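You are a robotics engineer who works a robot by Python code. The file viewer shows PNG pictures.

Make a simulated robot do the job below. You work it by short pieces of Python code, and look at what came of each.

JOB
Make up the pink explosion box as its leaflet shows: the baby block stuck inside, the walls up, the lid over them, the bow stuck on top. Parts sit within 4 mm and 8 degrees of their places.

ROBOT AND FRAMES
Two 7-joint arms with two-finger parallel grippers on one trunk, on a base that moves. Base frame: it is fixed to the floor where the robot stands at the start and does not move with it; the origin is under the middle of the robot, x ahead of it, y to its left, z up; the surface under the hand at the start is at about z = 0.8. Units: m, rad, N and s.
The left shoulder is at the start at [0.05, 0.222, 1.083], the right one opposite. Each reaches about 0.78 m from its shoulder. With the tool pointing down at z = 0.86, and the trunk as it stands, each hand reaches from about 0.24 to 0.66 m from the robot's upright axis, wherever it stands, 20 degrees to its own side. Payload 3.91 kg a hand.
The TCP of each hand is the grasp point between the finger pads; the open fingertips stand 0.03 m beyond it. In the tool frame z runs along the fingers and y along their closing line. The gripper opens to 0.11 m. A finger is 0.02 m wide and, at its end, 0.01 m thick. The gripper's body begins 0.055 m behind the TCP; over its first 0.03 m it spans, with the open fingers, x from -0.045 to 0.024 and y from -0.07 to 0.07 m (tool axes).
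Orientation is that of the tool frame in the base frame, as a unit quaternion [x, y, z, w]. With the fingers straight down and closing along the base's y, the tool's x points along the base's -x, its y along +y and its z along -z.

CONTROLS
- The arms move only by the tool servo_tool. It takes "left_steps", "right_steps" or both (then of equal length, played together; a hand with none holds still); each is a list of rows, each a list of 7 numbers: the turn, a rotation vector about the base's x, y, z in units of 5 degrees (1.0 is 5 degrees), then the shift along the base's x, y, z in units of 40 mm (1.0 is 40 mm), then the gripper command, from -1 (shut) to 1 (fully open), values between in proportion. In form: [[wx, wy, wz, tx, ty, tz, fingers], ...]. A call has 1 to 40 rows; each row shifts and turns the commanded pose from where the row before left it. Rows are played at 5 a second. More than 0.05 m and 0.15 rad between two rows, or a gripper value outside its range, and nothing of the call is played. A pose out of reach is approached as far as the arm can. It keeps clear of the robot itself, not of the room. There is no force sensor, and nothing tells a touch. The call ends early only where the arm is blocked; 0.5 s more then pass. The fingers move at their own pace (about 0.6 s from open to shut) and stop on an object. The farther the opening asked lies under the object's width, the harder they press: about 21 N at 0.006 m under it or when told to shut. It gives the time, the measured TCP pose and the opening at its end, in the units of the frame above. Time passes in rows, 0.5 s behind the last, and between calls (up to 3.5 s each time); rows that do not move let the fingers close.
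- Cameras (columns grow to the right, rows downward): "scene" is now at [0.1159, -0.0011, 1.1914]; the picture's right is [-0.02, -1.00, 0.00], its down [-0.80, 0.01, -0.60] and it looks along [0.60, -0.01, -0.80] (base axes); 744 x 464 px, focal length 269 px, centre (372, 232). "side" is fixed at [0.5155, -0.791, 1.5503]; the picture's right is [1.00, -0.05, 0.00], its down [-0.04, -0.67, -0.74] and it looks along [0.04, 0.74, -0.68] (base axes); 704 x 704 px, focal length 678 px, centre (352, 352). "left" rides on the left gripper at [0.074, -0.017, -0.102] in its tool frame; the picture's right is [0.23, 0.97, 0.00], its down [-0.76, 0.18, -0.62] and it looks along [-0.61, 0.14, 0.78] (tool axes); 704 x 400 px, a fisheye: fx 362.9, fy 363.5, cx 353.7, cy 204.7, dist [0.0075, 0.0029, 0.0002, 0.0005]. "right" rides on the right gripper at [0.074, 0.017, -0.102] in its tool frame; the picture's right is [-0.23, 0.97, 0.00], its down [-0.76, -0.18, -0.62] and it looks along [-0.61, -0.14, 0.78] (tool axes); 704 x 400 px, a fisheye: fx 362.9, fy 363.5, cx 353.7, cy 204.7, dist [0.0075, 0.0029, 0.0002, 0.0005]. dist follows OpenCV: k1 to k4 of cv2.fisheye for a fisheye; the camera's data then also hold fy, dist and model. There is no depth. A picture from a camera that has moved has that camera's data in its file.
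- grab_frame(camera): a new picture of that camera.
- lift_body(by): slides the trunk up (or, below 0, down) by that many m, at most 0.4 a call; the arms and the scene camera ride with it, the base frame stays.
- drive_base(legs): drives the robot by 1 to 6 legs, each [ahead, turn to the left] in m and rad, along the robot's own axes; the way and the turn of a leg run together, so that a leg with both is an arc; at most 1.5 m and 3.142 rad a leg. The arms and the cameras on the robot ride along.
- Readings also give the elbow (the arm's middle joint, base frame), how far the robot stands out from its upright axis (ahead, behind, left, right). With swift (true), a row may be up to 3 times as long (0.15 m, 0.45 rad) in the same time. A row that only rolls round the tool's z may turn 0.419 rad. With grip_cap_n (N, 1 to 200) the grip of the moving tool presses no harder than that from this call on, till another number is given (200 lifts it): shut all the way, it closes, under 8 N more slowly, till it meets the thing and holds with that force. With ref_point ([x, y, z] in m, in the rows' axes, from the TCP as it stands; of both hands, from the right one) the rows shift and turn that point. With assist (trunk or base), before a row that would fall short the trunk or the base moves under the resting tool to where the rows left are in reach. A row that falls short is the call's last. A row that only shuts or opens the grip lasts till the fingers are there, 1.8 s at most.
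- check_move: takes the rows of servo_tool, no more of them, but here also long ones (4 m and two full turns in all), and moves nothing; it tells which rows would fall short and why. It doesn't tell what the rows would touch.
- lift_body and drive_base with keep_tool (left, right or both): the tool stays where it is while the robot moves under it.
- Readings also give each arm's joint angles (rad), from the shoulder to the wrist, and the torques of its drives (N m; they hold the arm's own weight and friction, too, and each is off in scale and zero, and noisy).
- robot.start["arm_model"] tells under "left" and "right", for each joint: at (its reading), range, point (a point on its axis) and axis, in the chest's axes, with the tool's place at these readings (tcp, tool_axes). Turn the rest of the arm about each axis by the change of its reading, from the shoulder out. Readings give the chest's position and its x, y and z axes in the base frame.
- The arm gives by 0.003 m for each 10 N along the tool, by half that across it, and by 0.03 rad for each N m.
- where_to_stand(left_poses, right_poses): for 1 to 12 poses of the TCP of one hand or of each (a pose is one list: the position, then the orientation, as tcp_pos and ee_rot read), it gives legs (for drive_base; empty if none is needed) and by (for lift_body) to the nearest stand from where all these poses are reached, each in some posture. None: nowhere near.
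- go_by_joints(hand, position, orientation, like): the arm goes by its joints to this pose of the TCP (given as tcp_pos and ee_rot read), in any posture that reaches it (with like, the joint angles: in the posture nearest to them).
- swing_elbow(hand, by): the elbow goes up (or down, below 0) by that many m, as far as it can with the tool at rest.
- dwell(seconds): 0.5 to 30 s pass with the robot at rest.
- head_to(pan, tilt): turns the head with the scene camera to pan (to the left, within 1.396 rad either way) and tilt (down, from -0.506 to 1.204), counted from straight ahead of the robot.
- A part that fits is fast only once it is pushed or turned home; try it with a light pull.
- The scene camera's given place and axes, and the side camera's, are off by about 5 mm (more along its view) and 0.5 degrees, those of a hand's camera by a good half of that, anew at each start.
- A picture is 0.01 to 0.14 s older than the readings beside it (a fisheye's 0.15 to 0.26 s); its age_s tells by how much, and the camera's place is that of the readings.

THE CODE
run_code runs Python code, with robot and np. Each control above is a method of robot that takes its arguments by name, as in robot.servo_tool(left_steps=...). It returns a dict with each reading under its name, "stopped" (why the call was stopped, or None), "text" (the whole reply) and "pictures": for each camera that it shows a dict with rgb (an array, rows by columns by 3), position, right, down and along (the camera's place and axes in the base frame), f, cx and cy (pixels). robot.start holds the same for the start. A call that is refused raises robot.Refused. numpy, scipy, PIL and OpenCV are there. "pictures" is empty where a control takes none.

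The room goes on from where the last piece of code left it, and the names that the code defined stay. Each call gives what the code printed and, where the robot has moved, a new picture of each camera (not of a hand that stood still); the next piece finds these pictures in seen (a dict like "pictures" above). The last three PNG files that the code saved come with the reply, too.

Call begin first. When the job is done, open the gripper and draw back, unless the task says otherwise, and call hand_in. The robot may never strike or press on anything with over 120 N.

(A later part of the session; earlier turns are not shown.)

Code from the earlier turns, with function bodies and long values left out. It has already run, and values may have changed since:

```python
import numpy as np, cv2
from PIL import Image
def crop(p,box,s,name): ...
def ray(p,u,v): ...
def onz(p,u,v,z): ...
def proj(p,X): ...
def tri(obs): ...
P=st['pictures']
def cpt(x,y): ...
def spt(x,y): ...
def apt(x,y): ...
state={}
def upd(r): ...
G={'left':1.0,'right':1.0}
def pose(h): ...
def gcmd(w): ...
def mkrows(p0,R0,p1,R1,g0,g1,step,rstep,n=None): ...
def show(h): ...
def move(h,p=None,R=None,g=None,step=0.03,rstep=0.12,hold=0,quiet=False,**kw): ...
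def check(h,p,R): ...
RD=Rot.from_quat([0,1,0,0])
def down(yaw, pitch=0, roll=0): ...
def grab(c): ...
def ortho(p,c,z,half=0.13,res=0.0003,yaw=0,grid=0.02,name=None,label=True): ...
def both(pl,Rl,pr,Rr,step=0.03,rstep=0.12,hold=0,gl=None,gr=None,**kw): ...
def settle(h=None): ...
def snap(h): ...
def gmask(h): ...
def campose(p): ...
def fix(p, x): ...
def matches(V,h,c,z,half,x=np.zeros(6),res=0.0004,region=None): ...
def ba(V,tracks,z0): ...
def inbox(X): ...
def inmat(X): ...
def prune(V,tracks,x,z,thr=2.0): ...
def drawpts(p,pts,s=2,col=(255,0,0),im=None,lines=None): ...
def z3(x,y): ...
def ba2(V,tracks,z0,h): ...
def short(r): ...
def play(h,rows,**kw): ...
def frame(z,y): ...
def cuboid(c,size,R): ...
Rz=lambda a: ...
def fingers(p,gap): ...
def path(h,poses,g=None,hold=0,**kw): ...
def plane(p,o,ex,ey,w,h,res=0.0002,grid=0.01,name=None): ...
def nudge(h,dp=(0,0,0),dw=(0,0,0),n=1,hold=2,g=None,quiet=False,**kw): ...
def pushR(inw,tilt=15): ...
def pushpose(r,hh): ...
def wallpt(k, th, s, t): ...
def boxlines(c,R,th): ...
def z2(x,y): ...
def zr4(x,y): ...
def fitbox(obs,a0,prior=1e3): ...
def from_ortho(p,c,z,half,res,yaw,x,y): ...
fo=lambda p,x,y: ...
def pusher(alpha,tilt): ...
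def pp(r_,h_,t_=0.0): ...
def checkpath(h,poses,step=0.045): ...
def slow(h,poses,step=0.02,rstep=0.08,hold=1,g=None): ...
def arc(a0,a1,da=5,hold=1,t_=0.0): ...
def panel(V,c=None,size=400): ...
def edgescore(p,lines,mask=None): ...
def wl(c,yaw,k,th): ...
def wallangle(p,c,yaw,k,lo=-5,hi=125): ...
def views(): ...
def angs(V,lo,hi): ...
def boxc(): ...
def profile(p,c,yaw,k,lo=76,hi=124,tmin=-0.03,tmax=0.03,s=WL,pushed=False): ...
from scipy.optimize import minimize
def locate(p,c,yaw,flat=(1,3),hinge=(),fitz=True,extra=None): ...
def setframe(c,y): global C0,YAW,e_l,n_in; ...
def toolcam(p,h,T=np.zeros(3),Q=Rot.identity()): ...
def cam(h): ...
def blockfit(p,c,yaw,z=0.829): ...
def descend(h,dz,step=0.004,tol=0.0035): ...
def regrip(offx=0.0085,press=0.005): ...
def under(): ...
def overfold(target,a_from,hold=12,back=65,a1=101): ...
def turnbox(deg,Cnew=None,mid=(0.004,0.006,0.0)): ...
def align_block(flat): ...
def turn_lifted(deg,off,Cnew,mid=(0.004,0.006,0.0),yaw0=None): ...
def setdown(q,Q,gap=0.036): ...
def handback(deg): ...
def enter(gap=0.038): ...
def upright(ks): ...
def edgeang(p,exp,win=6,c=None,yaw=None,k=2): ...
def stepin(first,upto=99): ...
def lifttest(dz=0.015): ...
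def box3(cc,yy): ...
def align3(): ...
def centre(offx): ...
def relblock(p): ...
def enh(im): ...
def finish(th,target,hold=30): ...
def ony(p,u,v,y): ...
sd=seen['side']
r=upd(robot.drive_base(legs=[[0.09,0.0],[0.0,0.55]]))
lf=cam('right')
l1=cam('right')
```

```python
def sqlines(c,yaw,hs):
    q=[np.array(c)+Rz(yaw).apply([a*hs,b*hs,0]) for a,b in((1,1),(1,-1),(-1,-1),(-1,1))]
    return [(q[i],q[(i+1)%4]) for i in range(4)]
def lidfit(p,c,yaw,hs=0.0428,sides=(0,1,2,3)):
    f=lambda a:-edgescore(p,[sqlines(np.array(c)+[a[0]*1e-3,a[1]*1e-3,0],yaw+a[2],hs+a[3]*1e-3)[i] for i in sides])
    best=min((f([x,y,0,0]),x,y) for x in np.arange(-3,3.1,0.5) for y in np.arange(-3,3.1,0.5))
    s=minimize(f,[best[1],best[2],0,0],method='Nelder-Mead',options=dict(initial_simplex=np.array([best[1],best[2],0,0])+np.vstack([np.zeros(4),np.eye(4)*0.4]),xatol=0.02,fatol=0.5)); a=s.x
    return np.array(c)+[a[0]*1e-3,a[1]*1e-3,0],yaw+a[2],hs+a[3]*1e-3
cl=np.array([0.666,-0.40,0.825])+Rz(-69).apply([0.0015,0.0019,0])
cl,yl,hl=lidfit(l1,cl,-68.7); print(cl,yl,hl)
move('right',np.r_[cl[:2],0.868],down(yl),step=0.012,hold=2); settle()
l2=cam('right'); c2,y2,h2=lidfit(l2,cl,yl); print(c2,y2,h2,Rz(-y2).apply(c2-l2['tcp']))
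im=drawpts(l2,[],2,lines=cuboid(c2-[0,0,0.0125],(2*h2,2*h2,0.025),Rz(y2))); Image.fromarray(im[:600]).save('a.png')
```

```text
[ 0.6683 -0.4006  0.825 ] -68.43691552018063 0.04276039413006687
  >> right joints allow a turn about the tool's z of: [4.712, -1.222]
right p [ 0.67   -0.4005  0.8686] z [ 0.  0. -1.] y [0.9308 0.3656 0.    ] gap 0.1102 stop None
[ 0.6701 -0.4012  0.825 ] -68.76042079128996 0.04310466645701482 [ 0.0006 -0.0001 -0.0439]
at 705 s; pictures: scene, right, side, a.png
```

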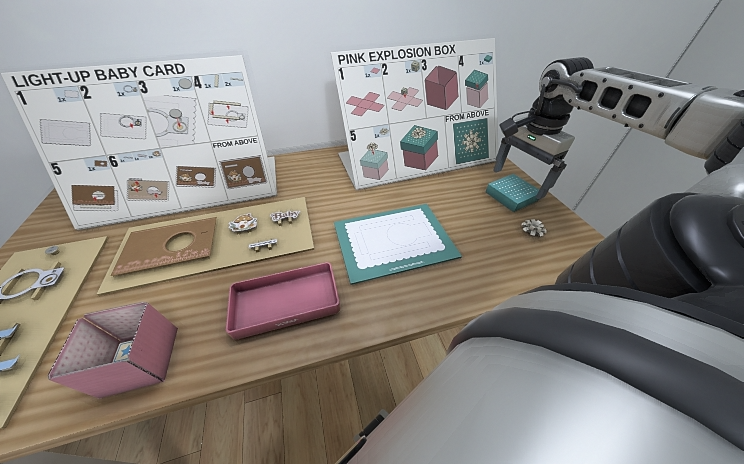

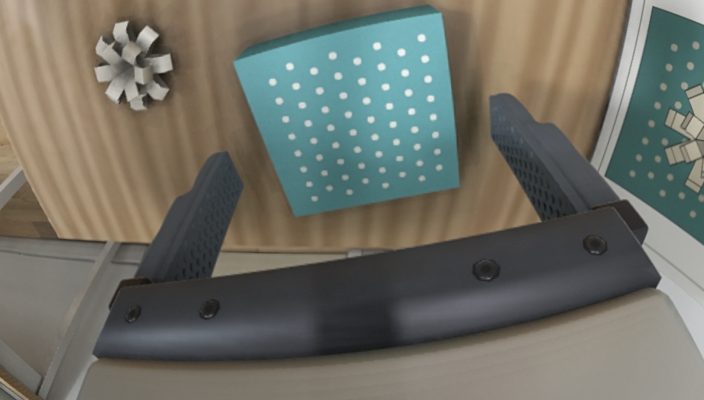

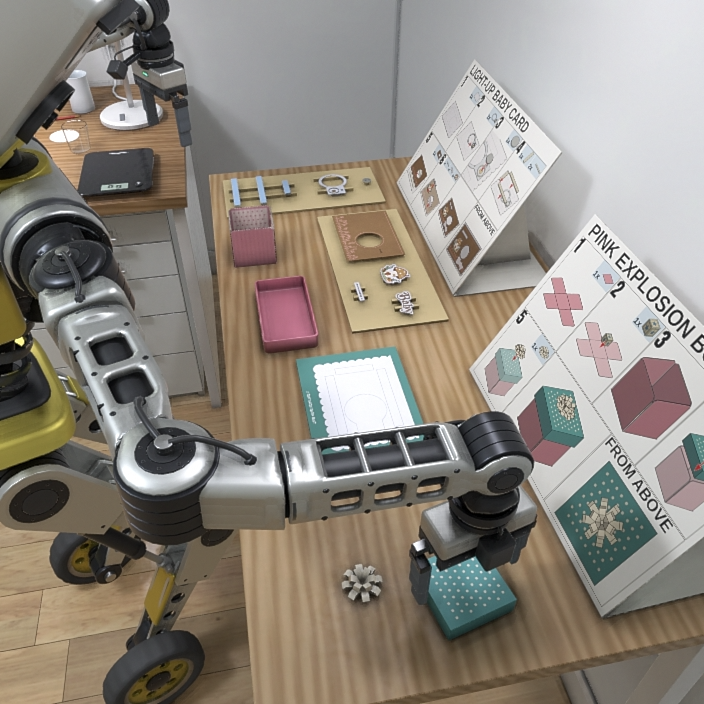

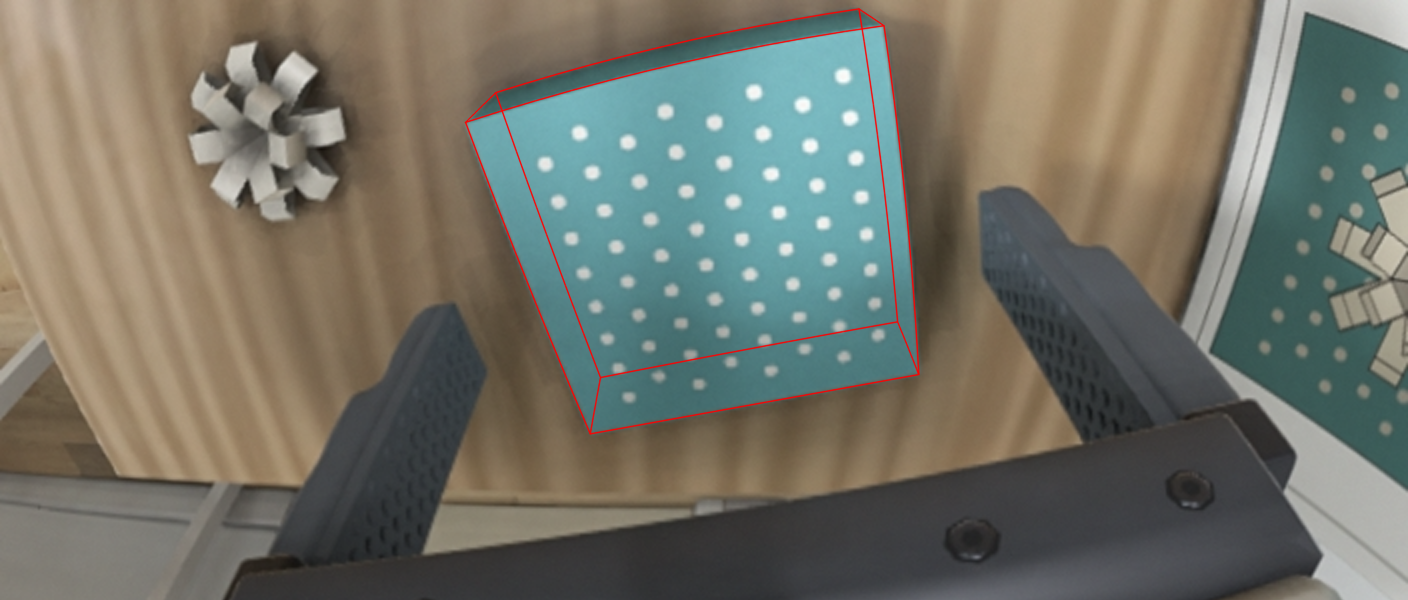

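```python
nudge('right',dw=(0,0,y2-(pose('right')[1]*RD.inv()).as_euler('ZYX',degrees=True)[0]),g=gcmd(0.10),hold=1)
ok=descend('right',pose('right')[0][2]-0.835,step=0.006)
nudge('right',g=-1,hold=6,grip_cap_n=14); settle()
g0=cam('right'); c3,y3,h3=lidfit(g0,c2,y2); print(c3,y3,h3,g0['R'].inv().apply(c3-g0['tcp']))
nudge('right',(0,0,0.03),n=5,hold=2); settle()
g1_=cam('right')
Image.fromarray(np.vstack([x['rgb'][:290] for x in (g0,g1_)])).resize((1408,1160),Image.LANCZOS).save('a.png')
```

```text
right p [ 0.67   -0.4006  0.8689] z [ 0.0033 -0.0023 -1.    ] y [0.9308 0.3656 0.0023] gap 0.0997 stop None
right p [ 0.6702 -0.4004  0.8349] z [ 0.0017 -0.0011 -1.    ] y [0.9308 0.3656 0.0011] gap 0.0997 stop None
right p [ 0.6701 -0.4005  0.8347] z [ 0.0017 -0.0011 -1.    ] y [0.9308 0.3656 0.0011] gap 0.0858 stop None
[ 0.6704 -0.4012  0.825 ] -68.5624396598702 0.04340319345943747 [-0.0007  0.      0.0097]
right p [ 0.6703 -0.3999  0.8641] z [ 0.0017 -0.0011 -1.    ] y [0.9324 0.3615 0.0011] gap 0.0858 stop None
at 714 s; pictures: scene, right, side, a.png
```

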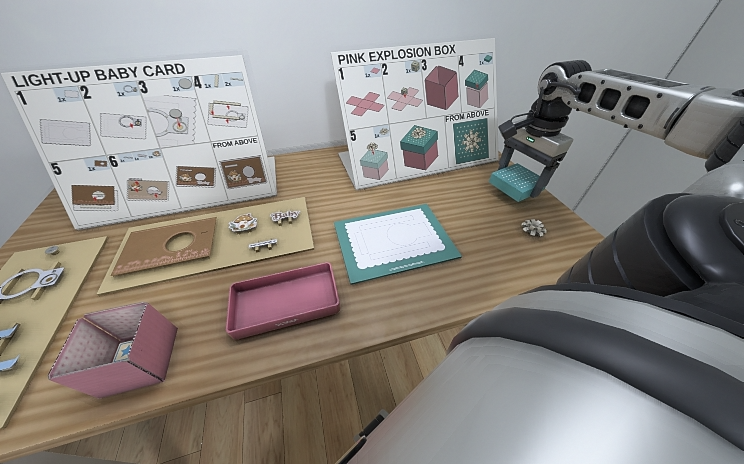

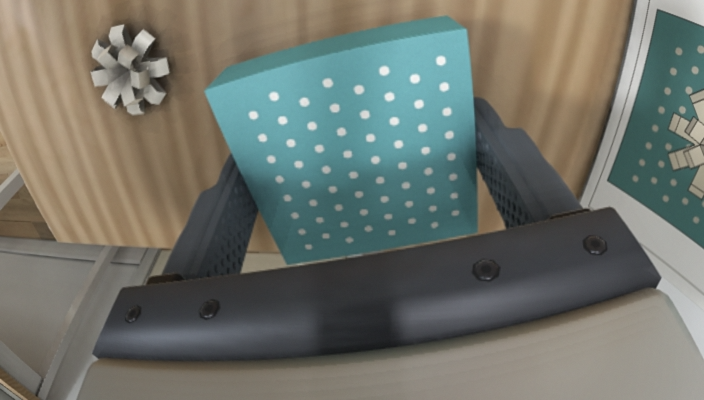

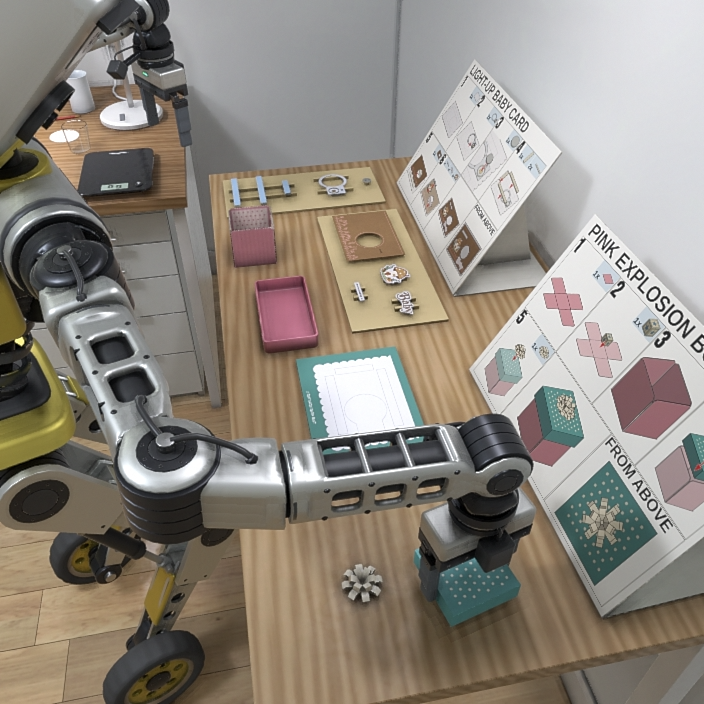

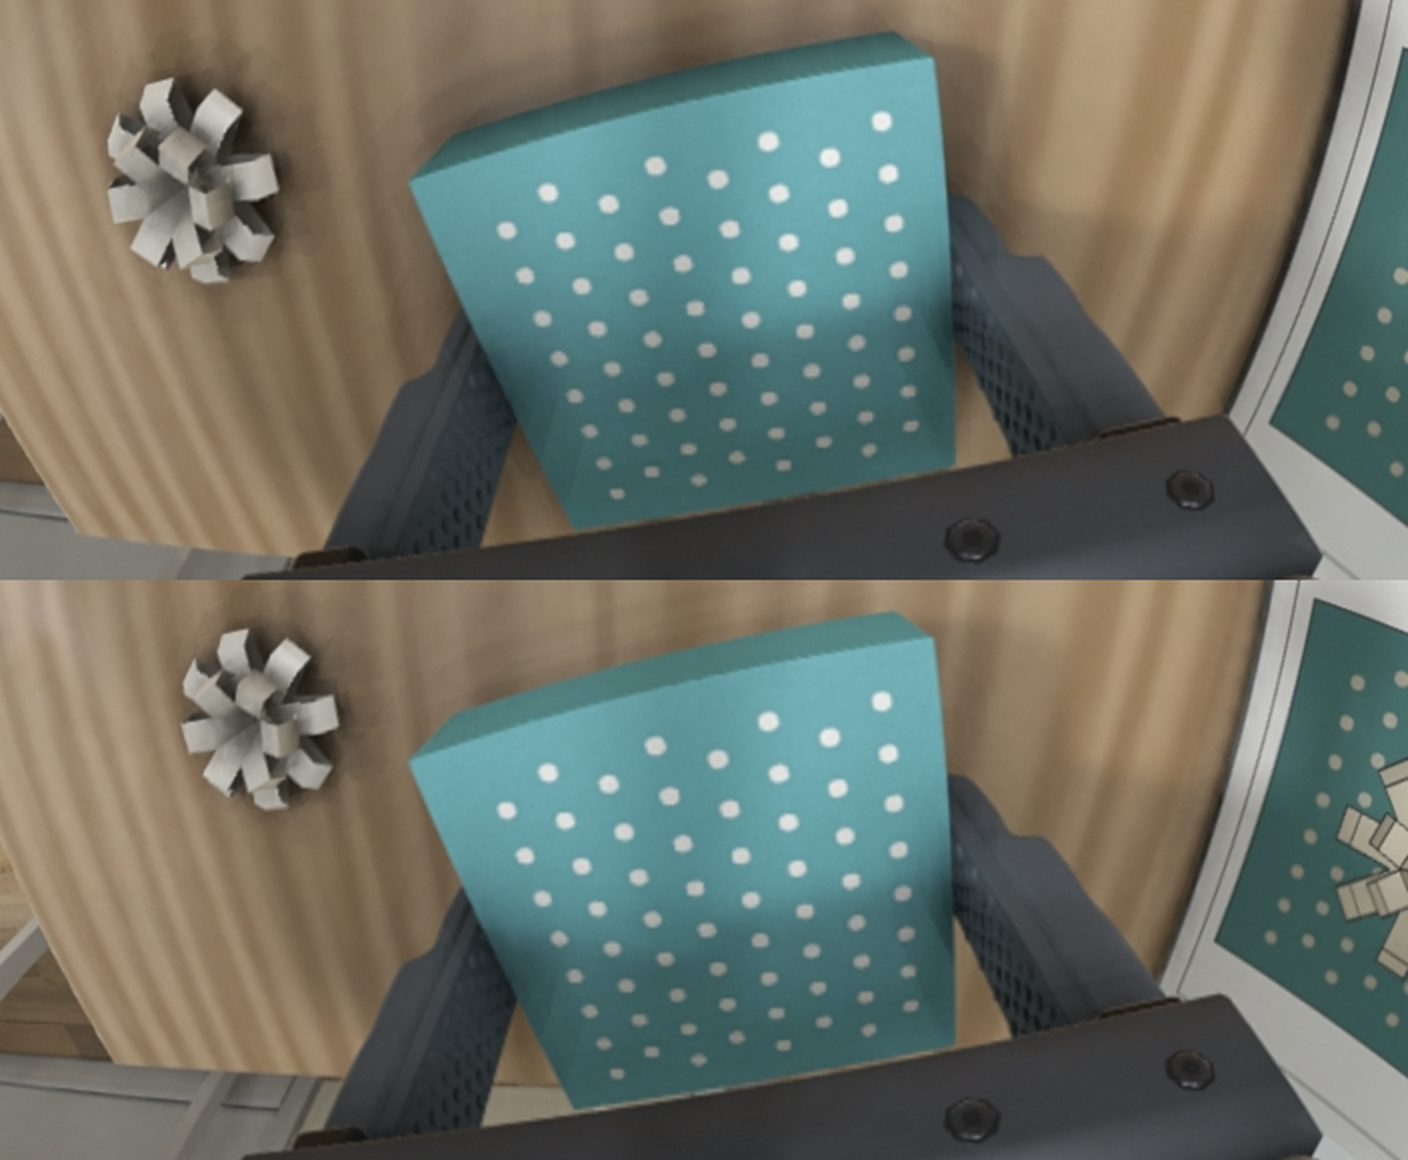

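```python
show('right'); show('left')
```

```text
right p [ 0.6704 -0.3997  0.864 ] z [ 0.0005 -0.0028 -1.    ] y [ 0.9308  0.3656 -0.0005] gap 0.0858 stop None
left p [0.2426 0.4455 1.0211] z [ 0.0013 -0.0038 -1.    ] y [-0.6181  0.7861 -0.0038] gap 0.1096 stop None
at 714 s; pictures: none, as the robot has not moved
```

```python
sc=grab('scene'); sd=grab('side'); lc=cam('left')
Image.fromarray(sc['rgb']).resize((1488,928),Image.LANCZOS).save('sc.png'); Image.fromarray(sd['rgb']).save('sd.png'); Image.fromarray(lc['rgb']).save('lc.png')
p0,R0=pose('right')
print(state.keys())
for yw in (6.7,96.7):
    print(yw); checkpath('right',[((p0[0],p0[1],0.97),R0),((0.50,-0.1,0.97),down(-30)),((0.3895,0.3228,0.97),down(yw)),((0.3895,0.3228,0.89),down(yw))])
```

```text
dict_keys(['stopped', 'text', 't', 'left_tcp_pos', 'left_ee_rot', 'left_finger_gap', 'left_joint angles', 'left_joint torques', 'left_elbow', 'right_tcp_pos', 'right_ee_rot', 'right_finger_gap', 'right_joint angles', 'right_joint torques', 'right_elbow', 'trunk travel left (down, up)', 'robot x, y, heading', 'stands out', 'chest position', 'chest axes', 'head pan, tilt', 'arm_model', "left joints allow a turn about the tool's z of", "right joints allow a turn about the tool's z of", 'left hand out of reach, approached as far as the arm can', 'right hand out of reach, approached as far as the arm can'])
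6.7
23 every row is in reach
96.7
29 every row is in reach
at 714 s; pictures: scene, side, sc.png, sd.png, lc.png
```

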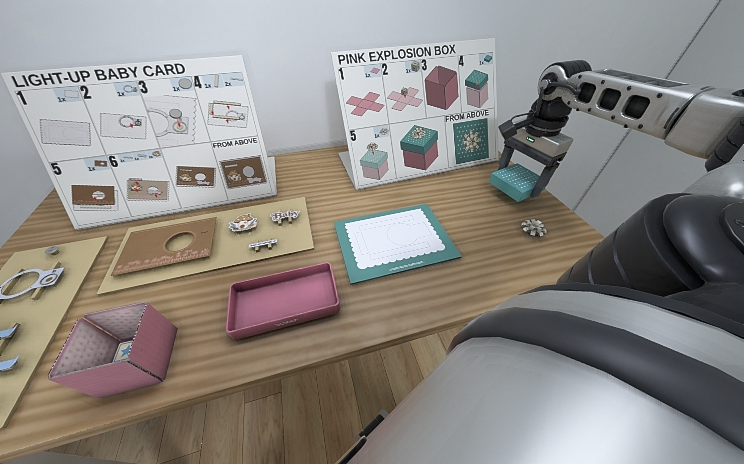

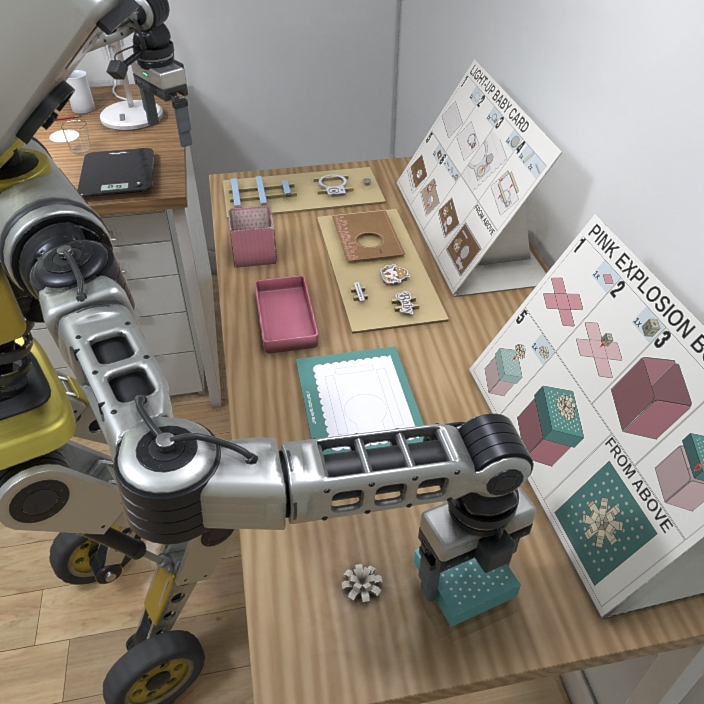

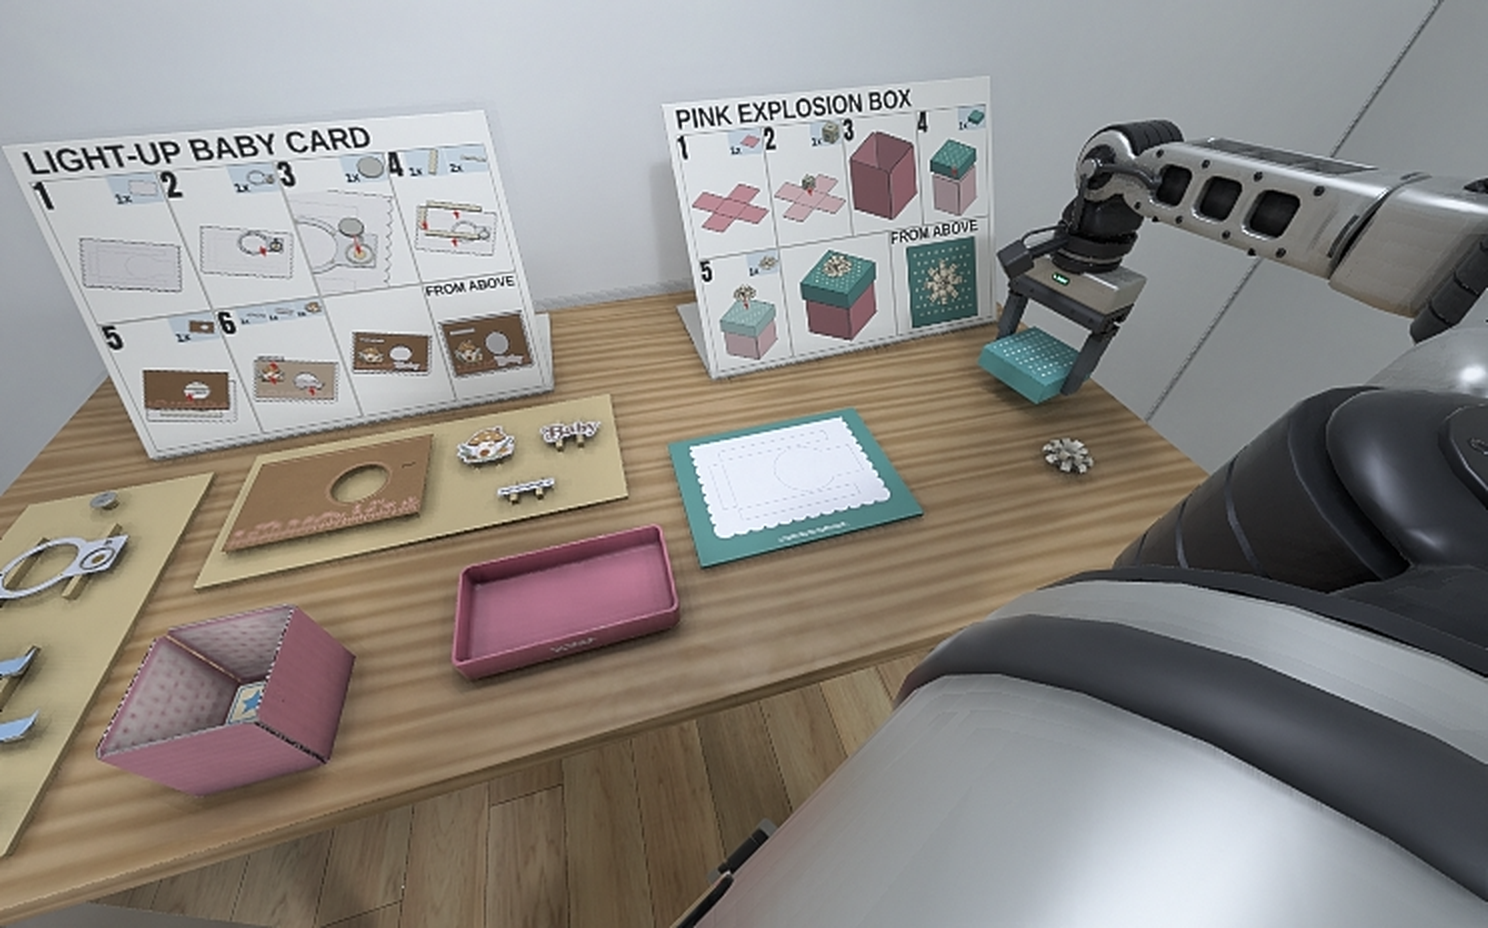

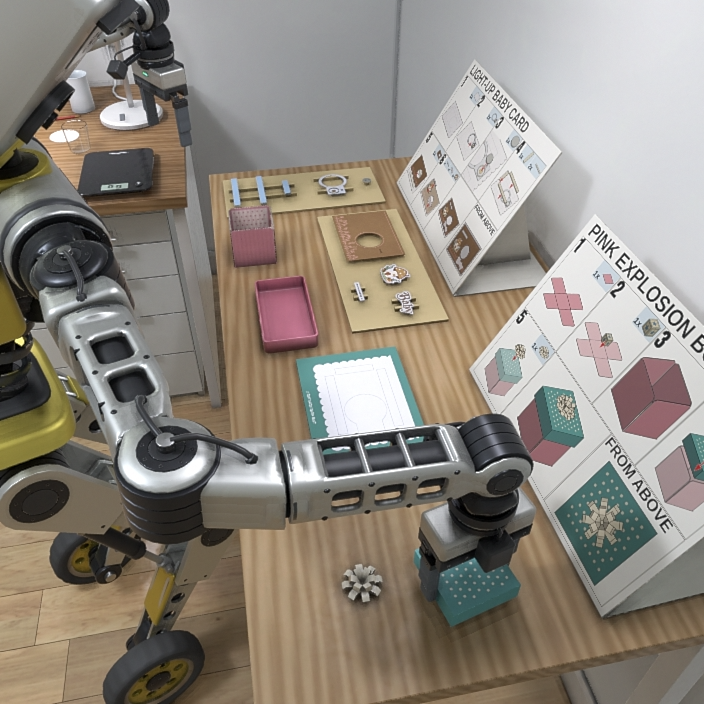

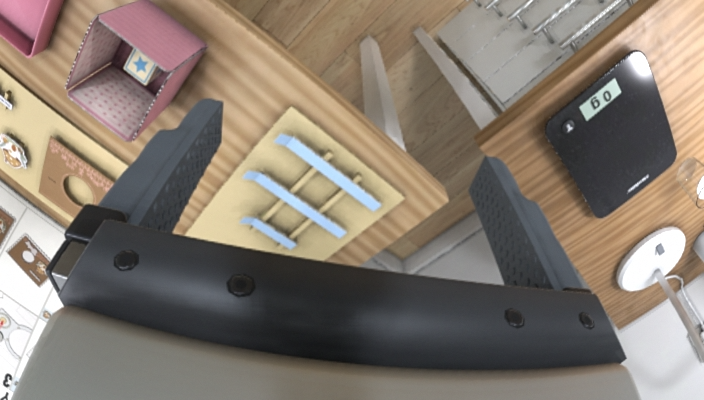

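```python
print(state['robot x, y, heading'], state['chest position'], state['left_elbow'], state['right_elbow'])
print(state["left joints allow a turn about the tool's z of"], state["right joints allow a turn about the tool's z of"])
for yw,pt,P in [(-83,40,(0.37,0.49,0.93)),(-65,40,(0.33,0.48,0.93)),(-45,40,(0.28,0.45,0.93))]:
    print(yw); checkpath('left',[((0.28,0.52,1.0),down(-10,10)),(P,down(yw,pt))])
```

```text
[0.0904, 0.0005, 0.543] [0.0908, -0.0002, 1.0838] [-0.0179, 0.5091, 1.1029] [0.3841, -0.431, 1.0759]
[0.873, -5.061] [4.712, -1.222]
-83
17 left hand would fall short: row 6, 7, 8, 9, 10, 11, 12, 13, 14, 15, 16, 17 (row 6: joint 6, 7 at its end (1 is at the shoulder); short by 0.008 m and 0.07 rad; another posture of the arm reaches the last pose; with assist the robot looks for a place from which the rows are in reach)
-65
15 left hand would fall short: row 6, 7, 8, 9, 10, 11, 12, 13, 14, 15 (row 6: joint 6, 7 at its end (1 is at the shoulder); short by 0.008 m and 0.07 rad; another posture of the arm reaches the last pose; with assist the robot looks for a place from which the rows are in reach)
-45
13 left hand would fall short: row 6, 7, 8, 9, 10, 11, 12, 13 (row 6: joint 6, 7 at its end (1 is at the shoulder); short by 0.008 m and 0.07 rad; another posture of the arm reaches the last pose; with assist the robot looks for a place from which the rows are in reach)
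at 714 s; pictures: scene, side
```

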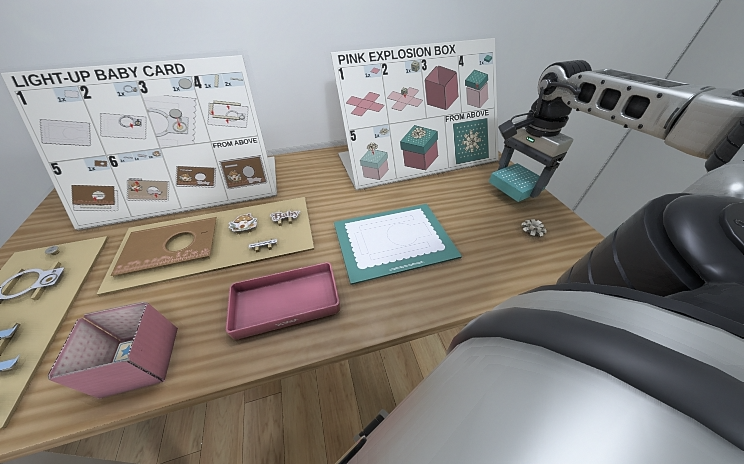

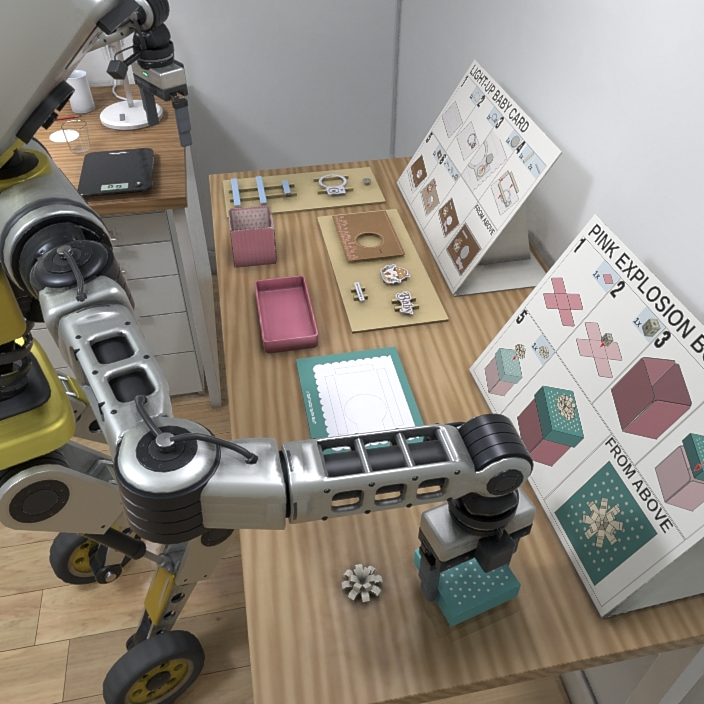

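```python
def longcheck(h,poses):
    p,R=pose(h); rows=[]
    for q,Q in poses:
        rows+=mkrows(p,R,q,Q,G[h],G[h],0.1,0.3); p,R=np.array(q),Q
    t=robot.check_move(**{h+'_steps':rows})['text']; print(len(rows),t); return 'every row' in t
for yw,pt,P in [(277,40,(0.37,0.49,0.93)),(260,40,(0.41,0.49,0.93)),(277,30,(0.37,0.47,0.93))]:
    print(yw); longcheck('left',[((0.30,0.53,1.0),down(120)),((0.33,0.53,1.0),down(220)),((0.35,0.53,1.0),down(yw,10)),(P,down(yw,pt))])
```

```text
277
17 every row is in reach
260
16 every row is in reach
277
17 every row is in reach
at 714 s; pictures: scene, side
```

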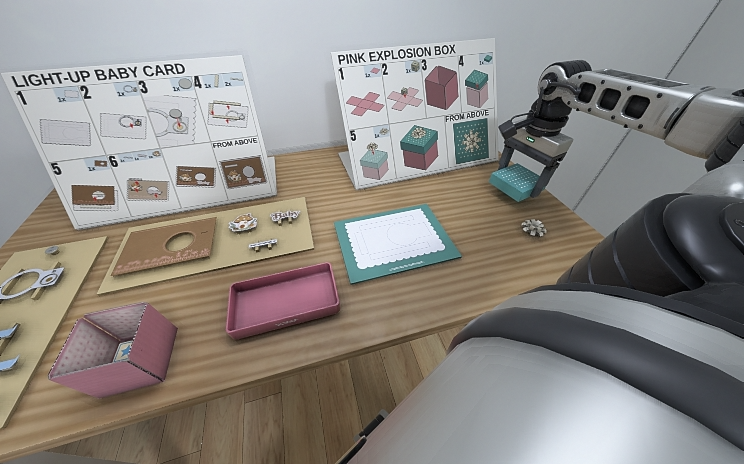

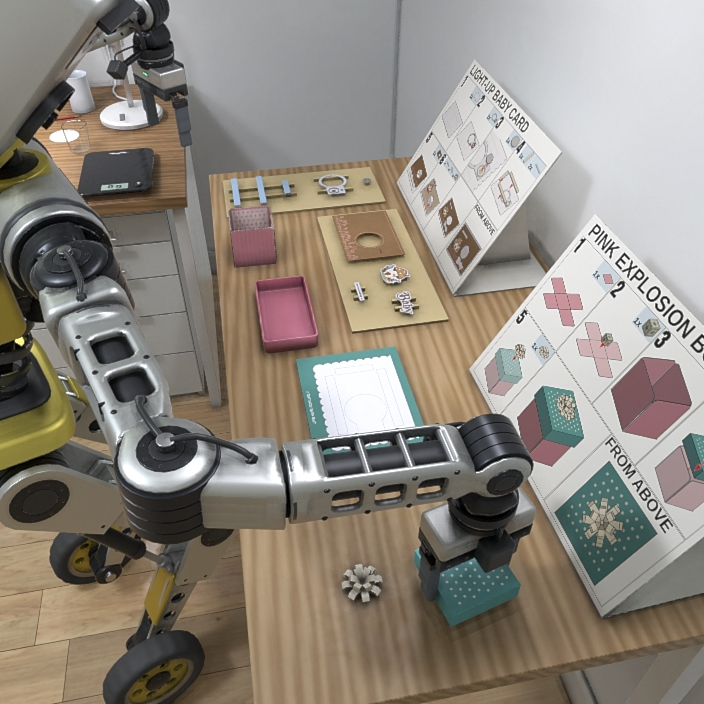

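```python
slow('left',[((0.30,0.52,1.0),down(120)),((0.33,0.52,1.0),down(220)),((0.35,0.52,1.0),down(277,10)),((0.37,0.49,0.94),down(277,35))],step=0.03,rstep=0.13)
settle(); lc=cam('left'); print(state['left_elbow'])
C0a=np.array([0.3895,0.3228,0.8002])
im=drawpts(lc,[],2,lines=sum([wl(C0a,6.7,k,90.5) for k in range(4)],[])); Image.fromarray(im).save('lc.png')
```

```text
>> left joints allow a turn about the tool's z of: [4.538, -1.571]
left p [0.37   0.4901 0.9403] z [ 0.0693 -0.5699 -0.8188] y [ 0.9923  0.1237 -0.002 ] gap 0.1096 stop None
[0.082, 0.5058, 1.061]
at 722 s; pictures: scene, left, side, lc.png
```

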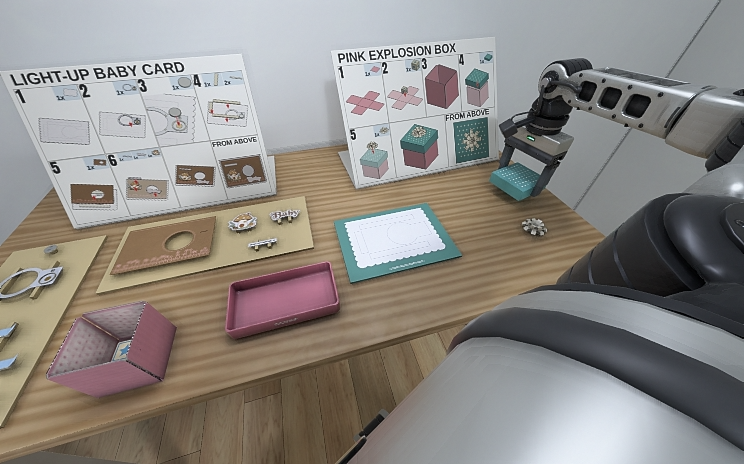

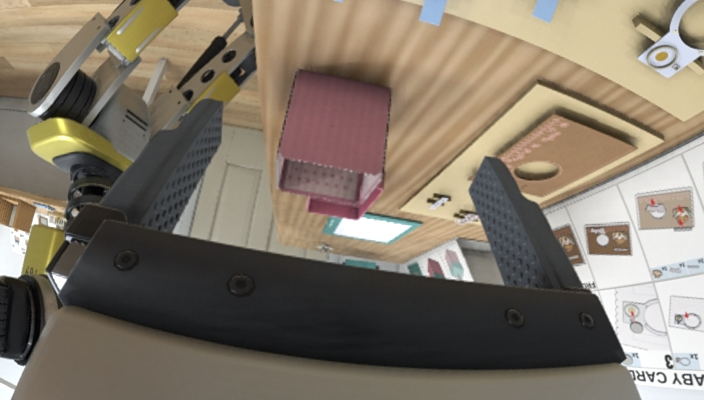

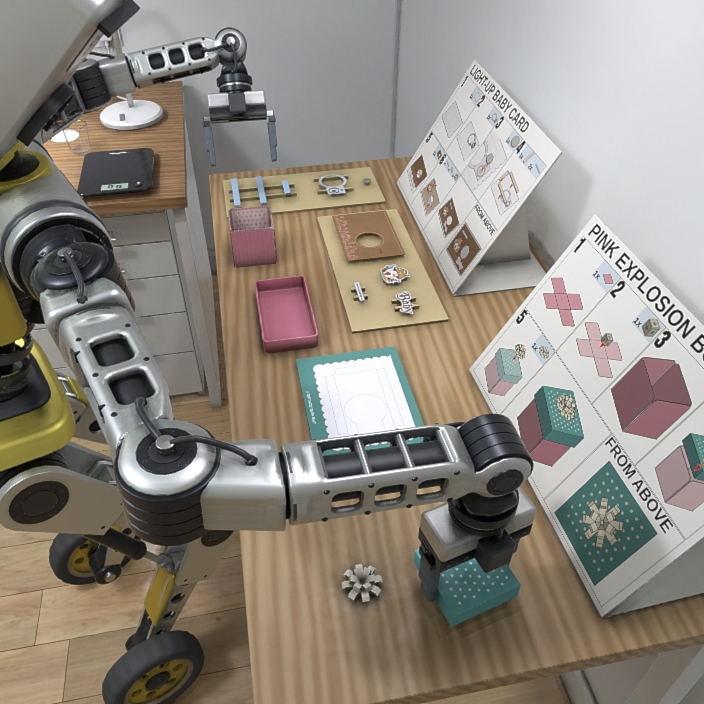

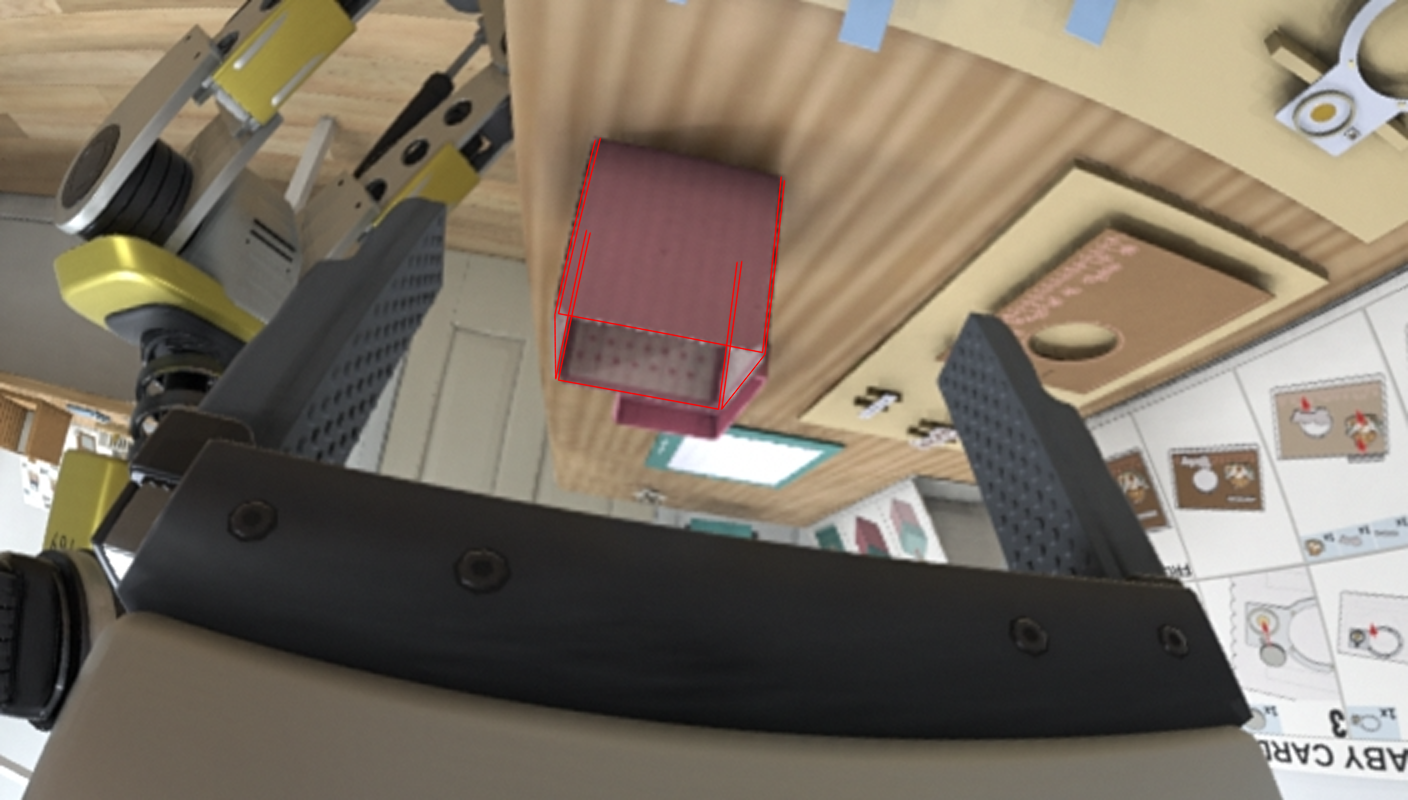

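```python
p0,R0=pose('right')
slow('right',[((0.65,-0.385,0.95),R0),((0.50,-0.1,0.97),down(-30)),((0.3890,0.3230,0.97),down(6.7)),((0.3890,0.3230,0.945),down(6.7))],step=0.018,rstep=0.05,hold=2)
upd(robot.head_to(pan=0.2,tilt=0.8))
settle(); rc=cam('right'); lc=cam('left')
W=sum([wl(C0a,6.7,k,90.5) for k in range(4)],[])
def lidlines(h='right',off=(-0.0007,0,0.0097),hs=0.043,p=None):
    P,R=(pose(h) if p is None else (p['tcp'],p['R']))
    q=lambda z:[P+R.apply(np.array(off)+[a*hs,b*hs,z]) for a,b in((1,1),(1,-1),(-1,-1),(-1,1))]
    a,b=q(0),q(0.025)
    return [(a[i],a[(i+1)%4]) for i in range(4)]+[(b[i],b[(i+1)%4]) for i in range(4)]+[(a[i],b[i]) for i in range(4)]
for p,n in((rc,'rc.png'),(lc,'lc.png')):
    im=drawpts(p,[],2,lines=W); im=drawpts(p,[],2,col=(255,255,0),im=im,lines=lidlines()); Image.fromarray(im).save(n)
```

```text
>> right joints allow a turn about the tool's z of: [4.538, -1.92]
  >> right joints allow a turn about the tool's z of: [4.538, -1.571]
right p [0.388  0.3216 0.9431] z [-0.0063  0.0056 -1.    ] y [-0.1158  0.9932  0.0063] gap 0.0858 stop None
at 735 s; pictures: scene, right, side, rc.png, lc.png
```

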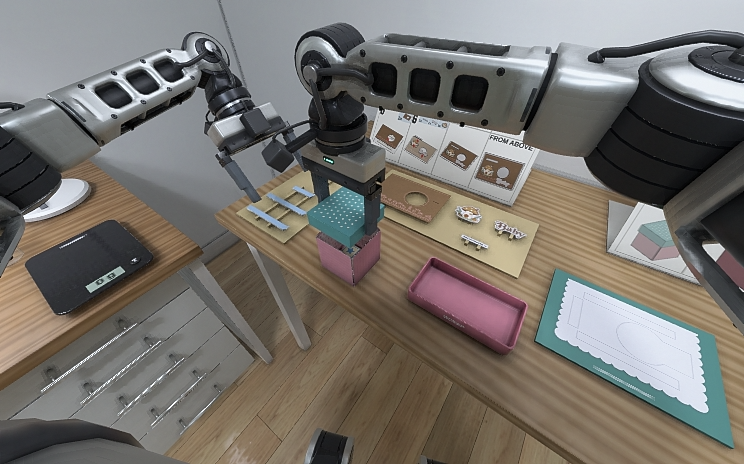

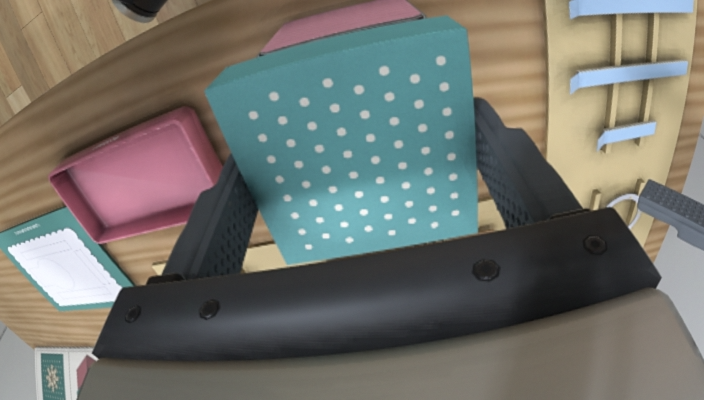

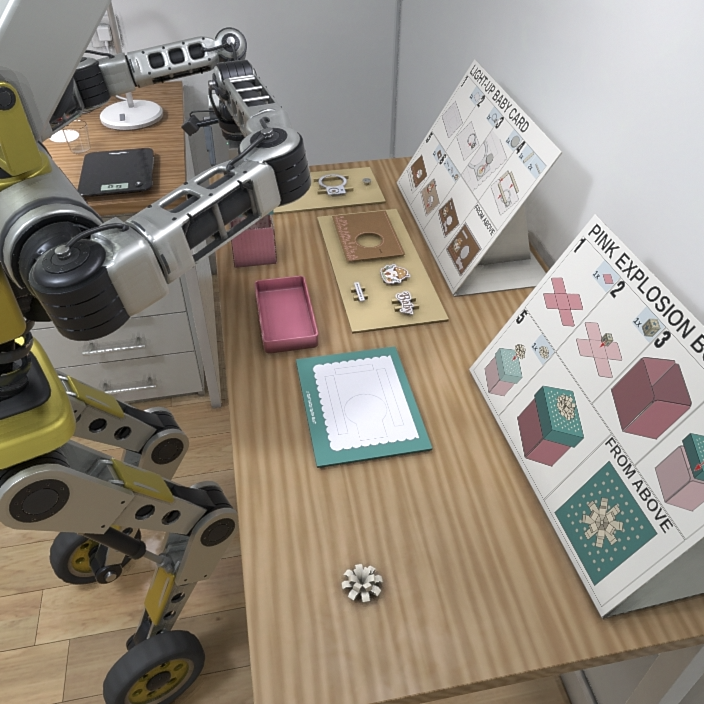

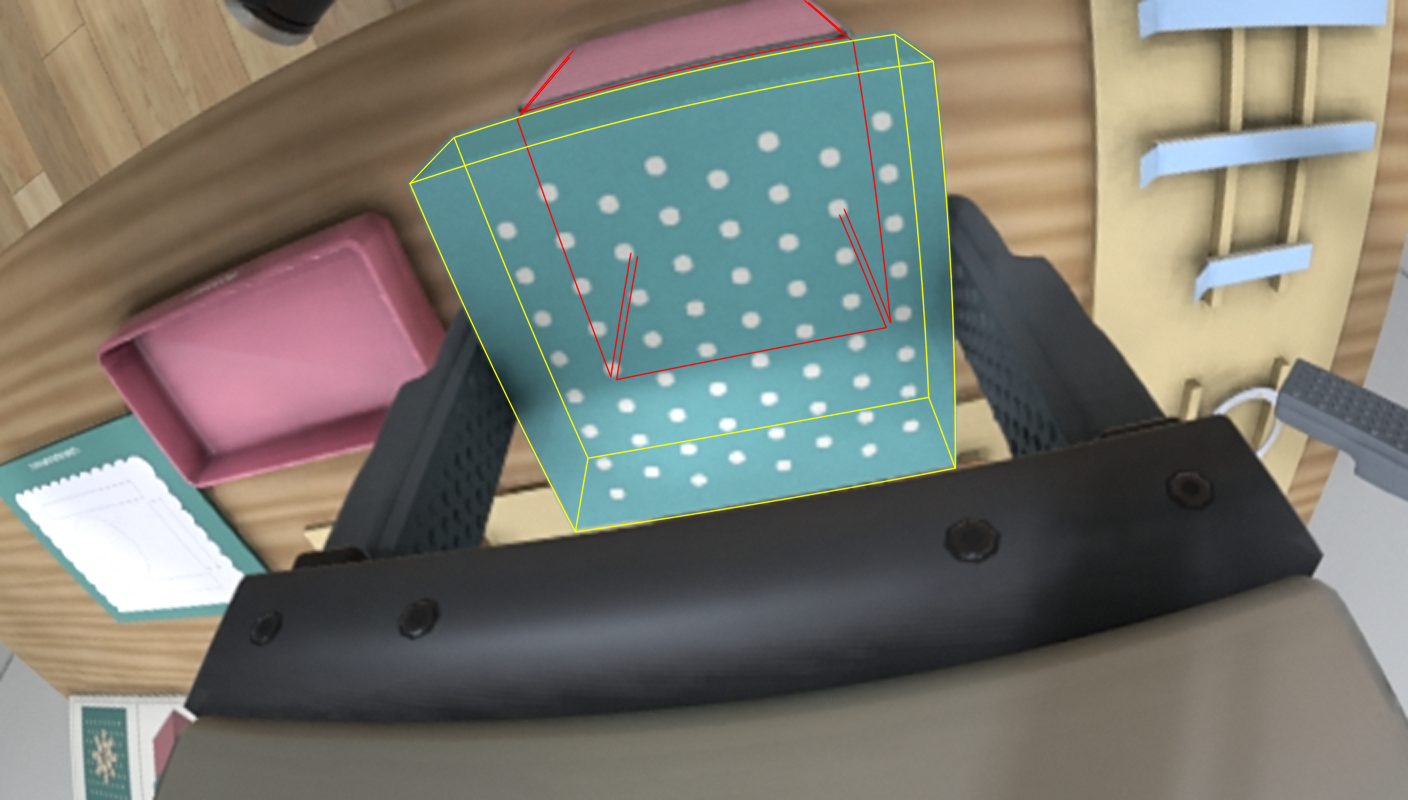

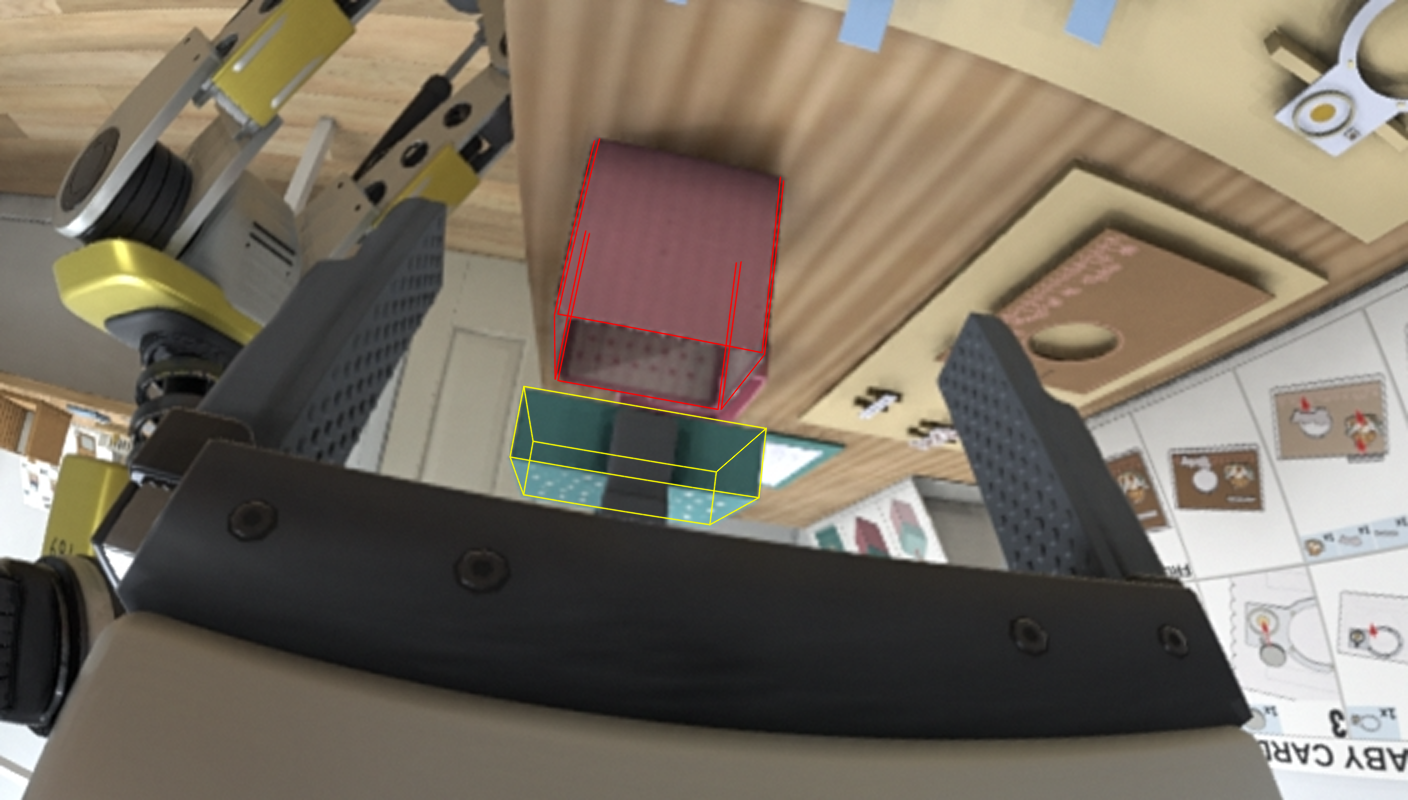

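```python
def zoom(p,box,s,lines=(),cols=((255,0,0),(255,255,0)),name=None,e=False):
    im=np.ascontiguousarray(p['rgb'][box[1]:box[3],box[0]:box[2]])
    if e: im=enh(im)
    im=cv2.resize(im,None,fx=s,fy=s,interpolation=cv2.INTER_CUBIC)
    for L,col in zip(lines,cols):
        for A,B in L:
            Q=(proj(p,np.linspace(A,B,12))-box[:2]+0.5)*s-0.5
            cv2.polylines(im,[np.round(Q*16).astype(np.int32)],False,col,1,cv2.LINE_AA,4)
    if name: Image.fromarray(im).save(name)
    return im
a=zoom(rc,(240,0,440,70),7); b=zoom(rc,(240,0,440,70),7,(W,lidlines()))
Image.fromarray(np.vstack([a,b])).save('rc.png')
a=zoom(lc,(245,140,405,270),6); b=zoom(lc,(245,140,405,270),6,(W,lidlines()))
Image.fromarray(np.hstack([a,b])).save('lc.png')
# ortho of wall-top plane from right cam
im=ortho(rc,C0a,0.8795,half=0.06,res=0.00012,yaw=6.7,grid=0.01); Image.fromarray(im[650:]).save('o.png')
```

```text
at 735 s; pictures: rc.png, lc.png, o.png
```

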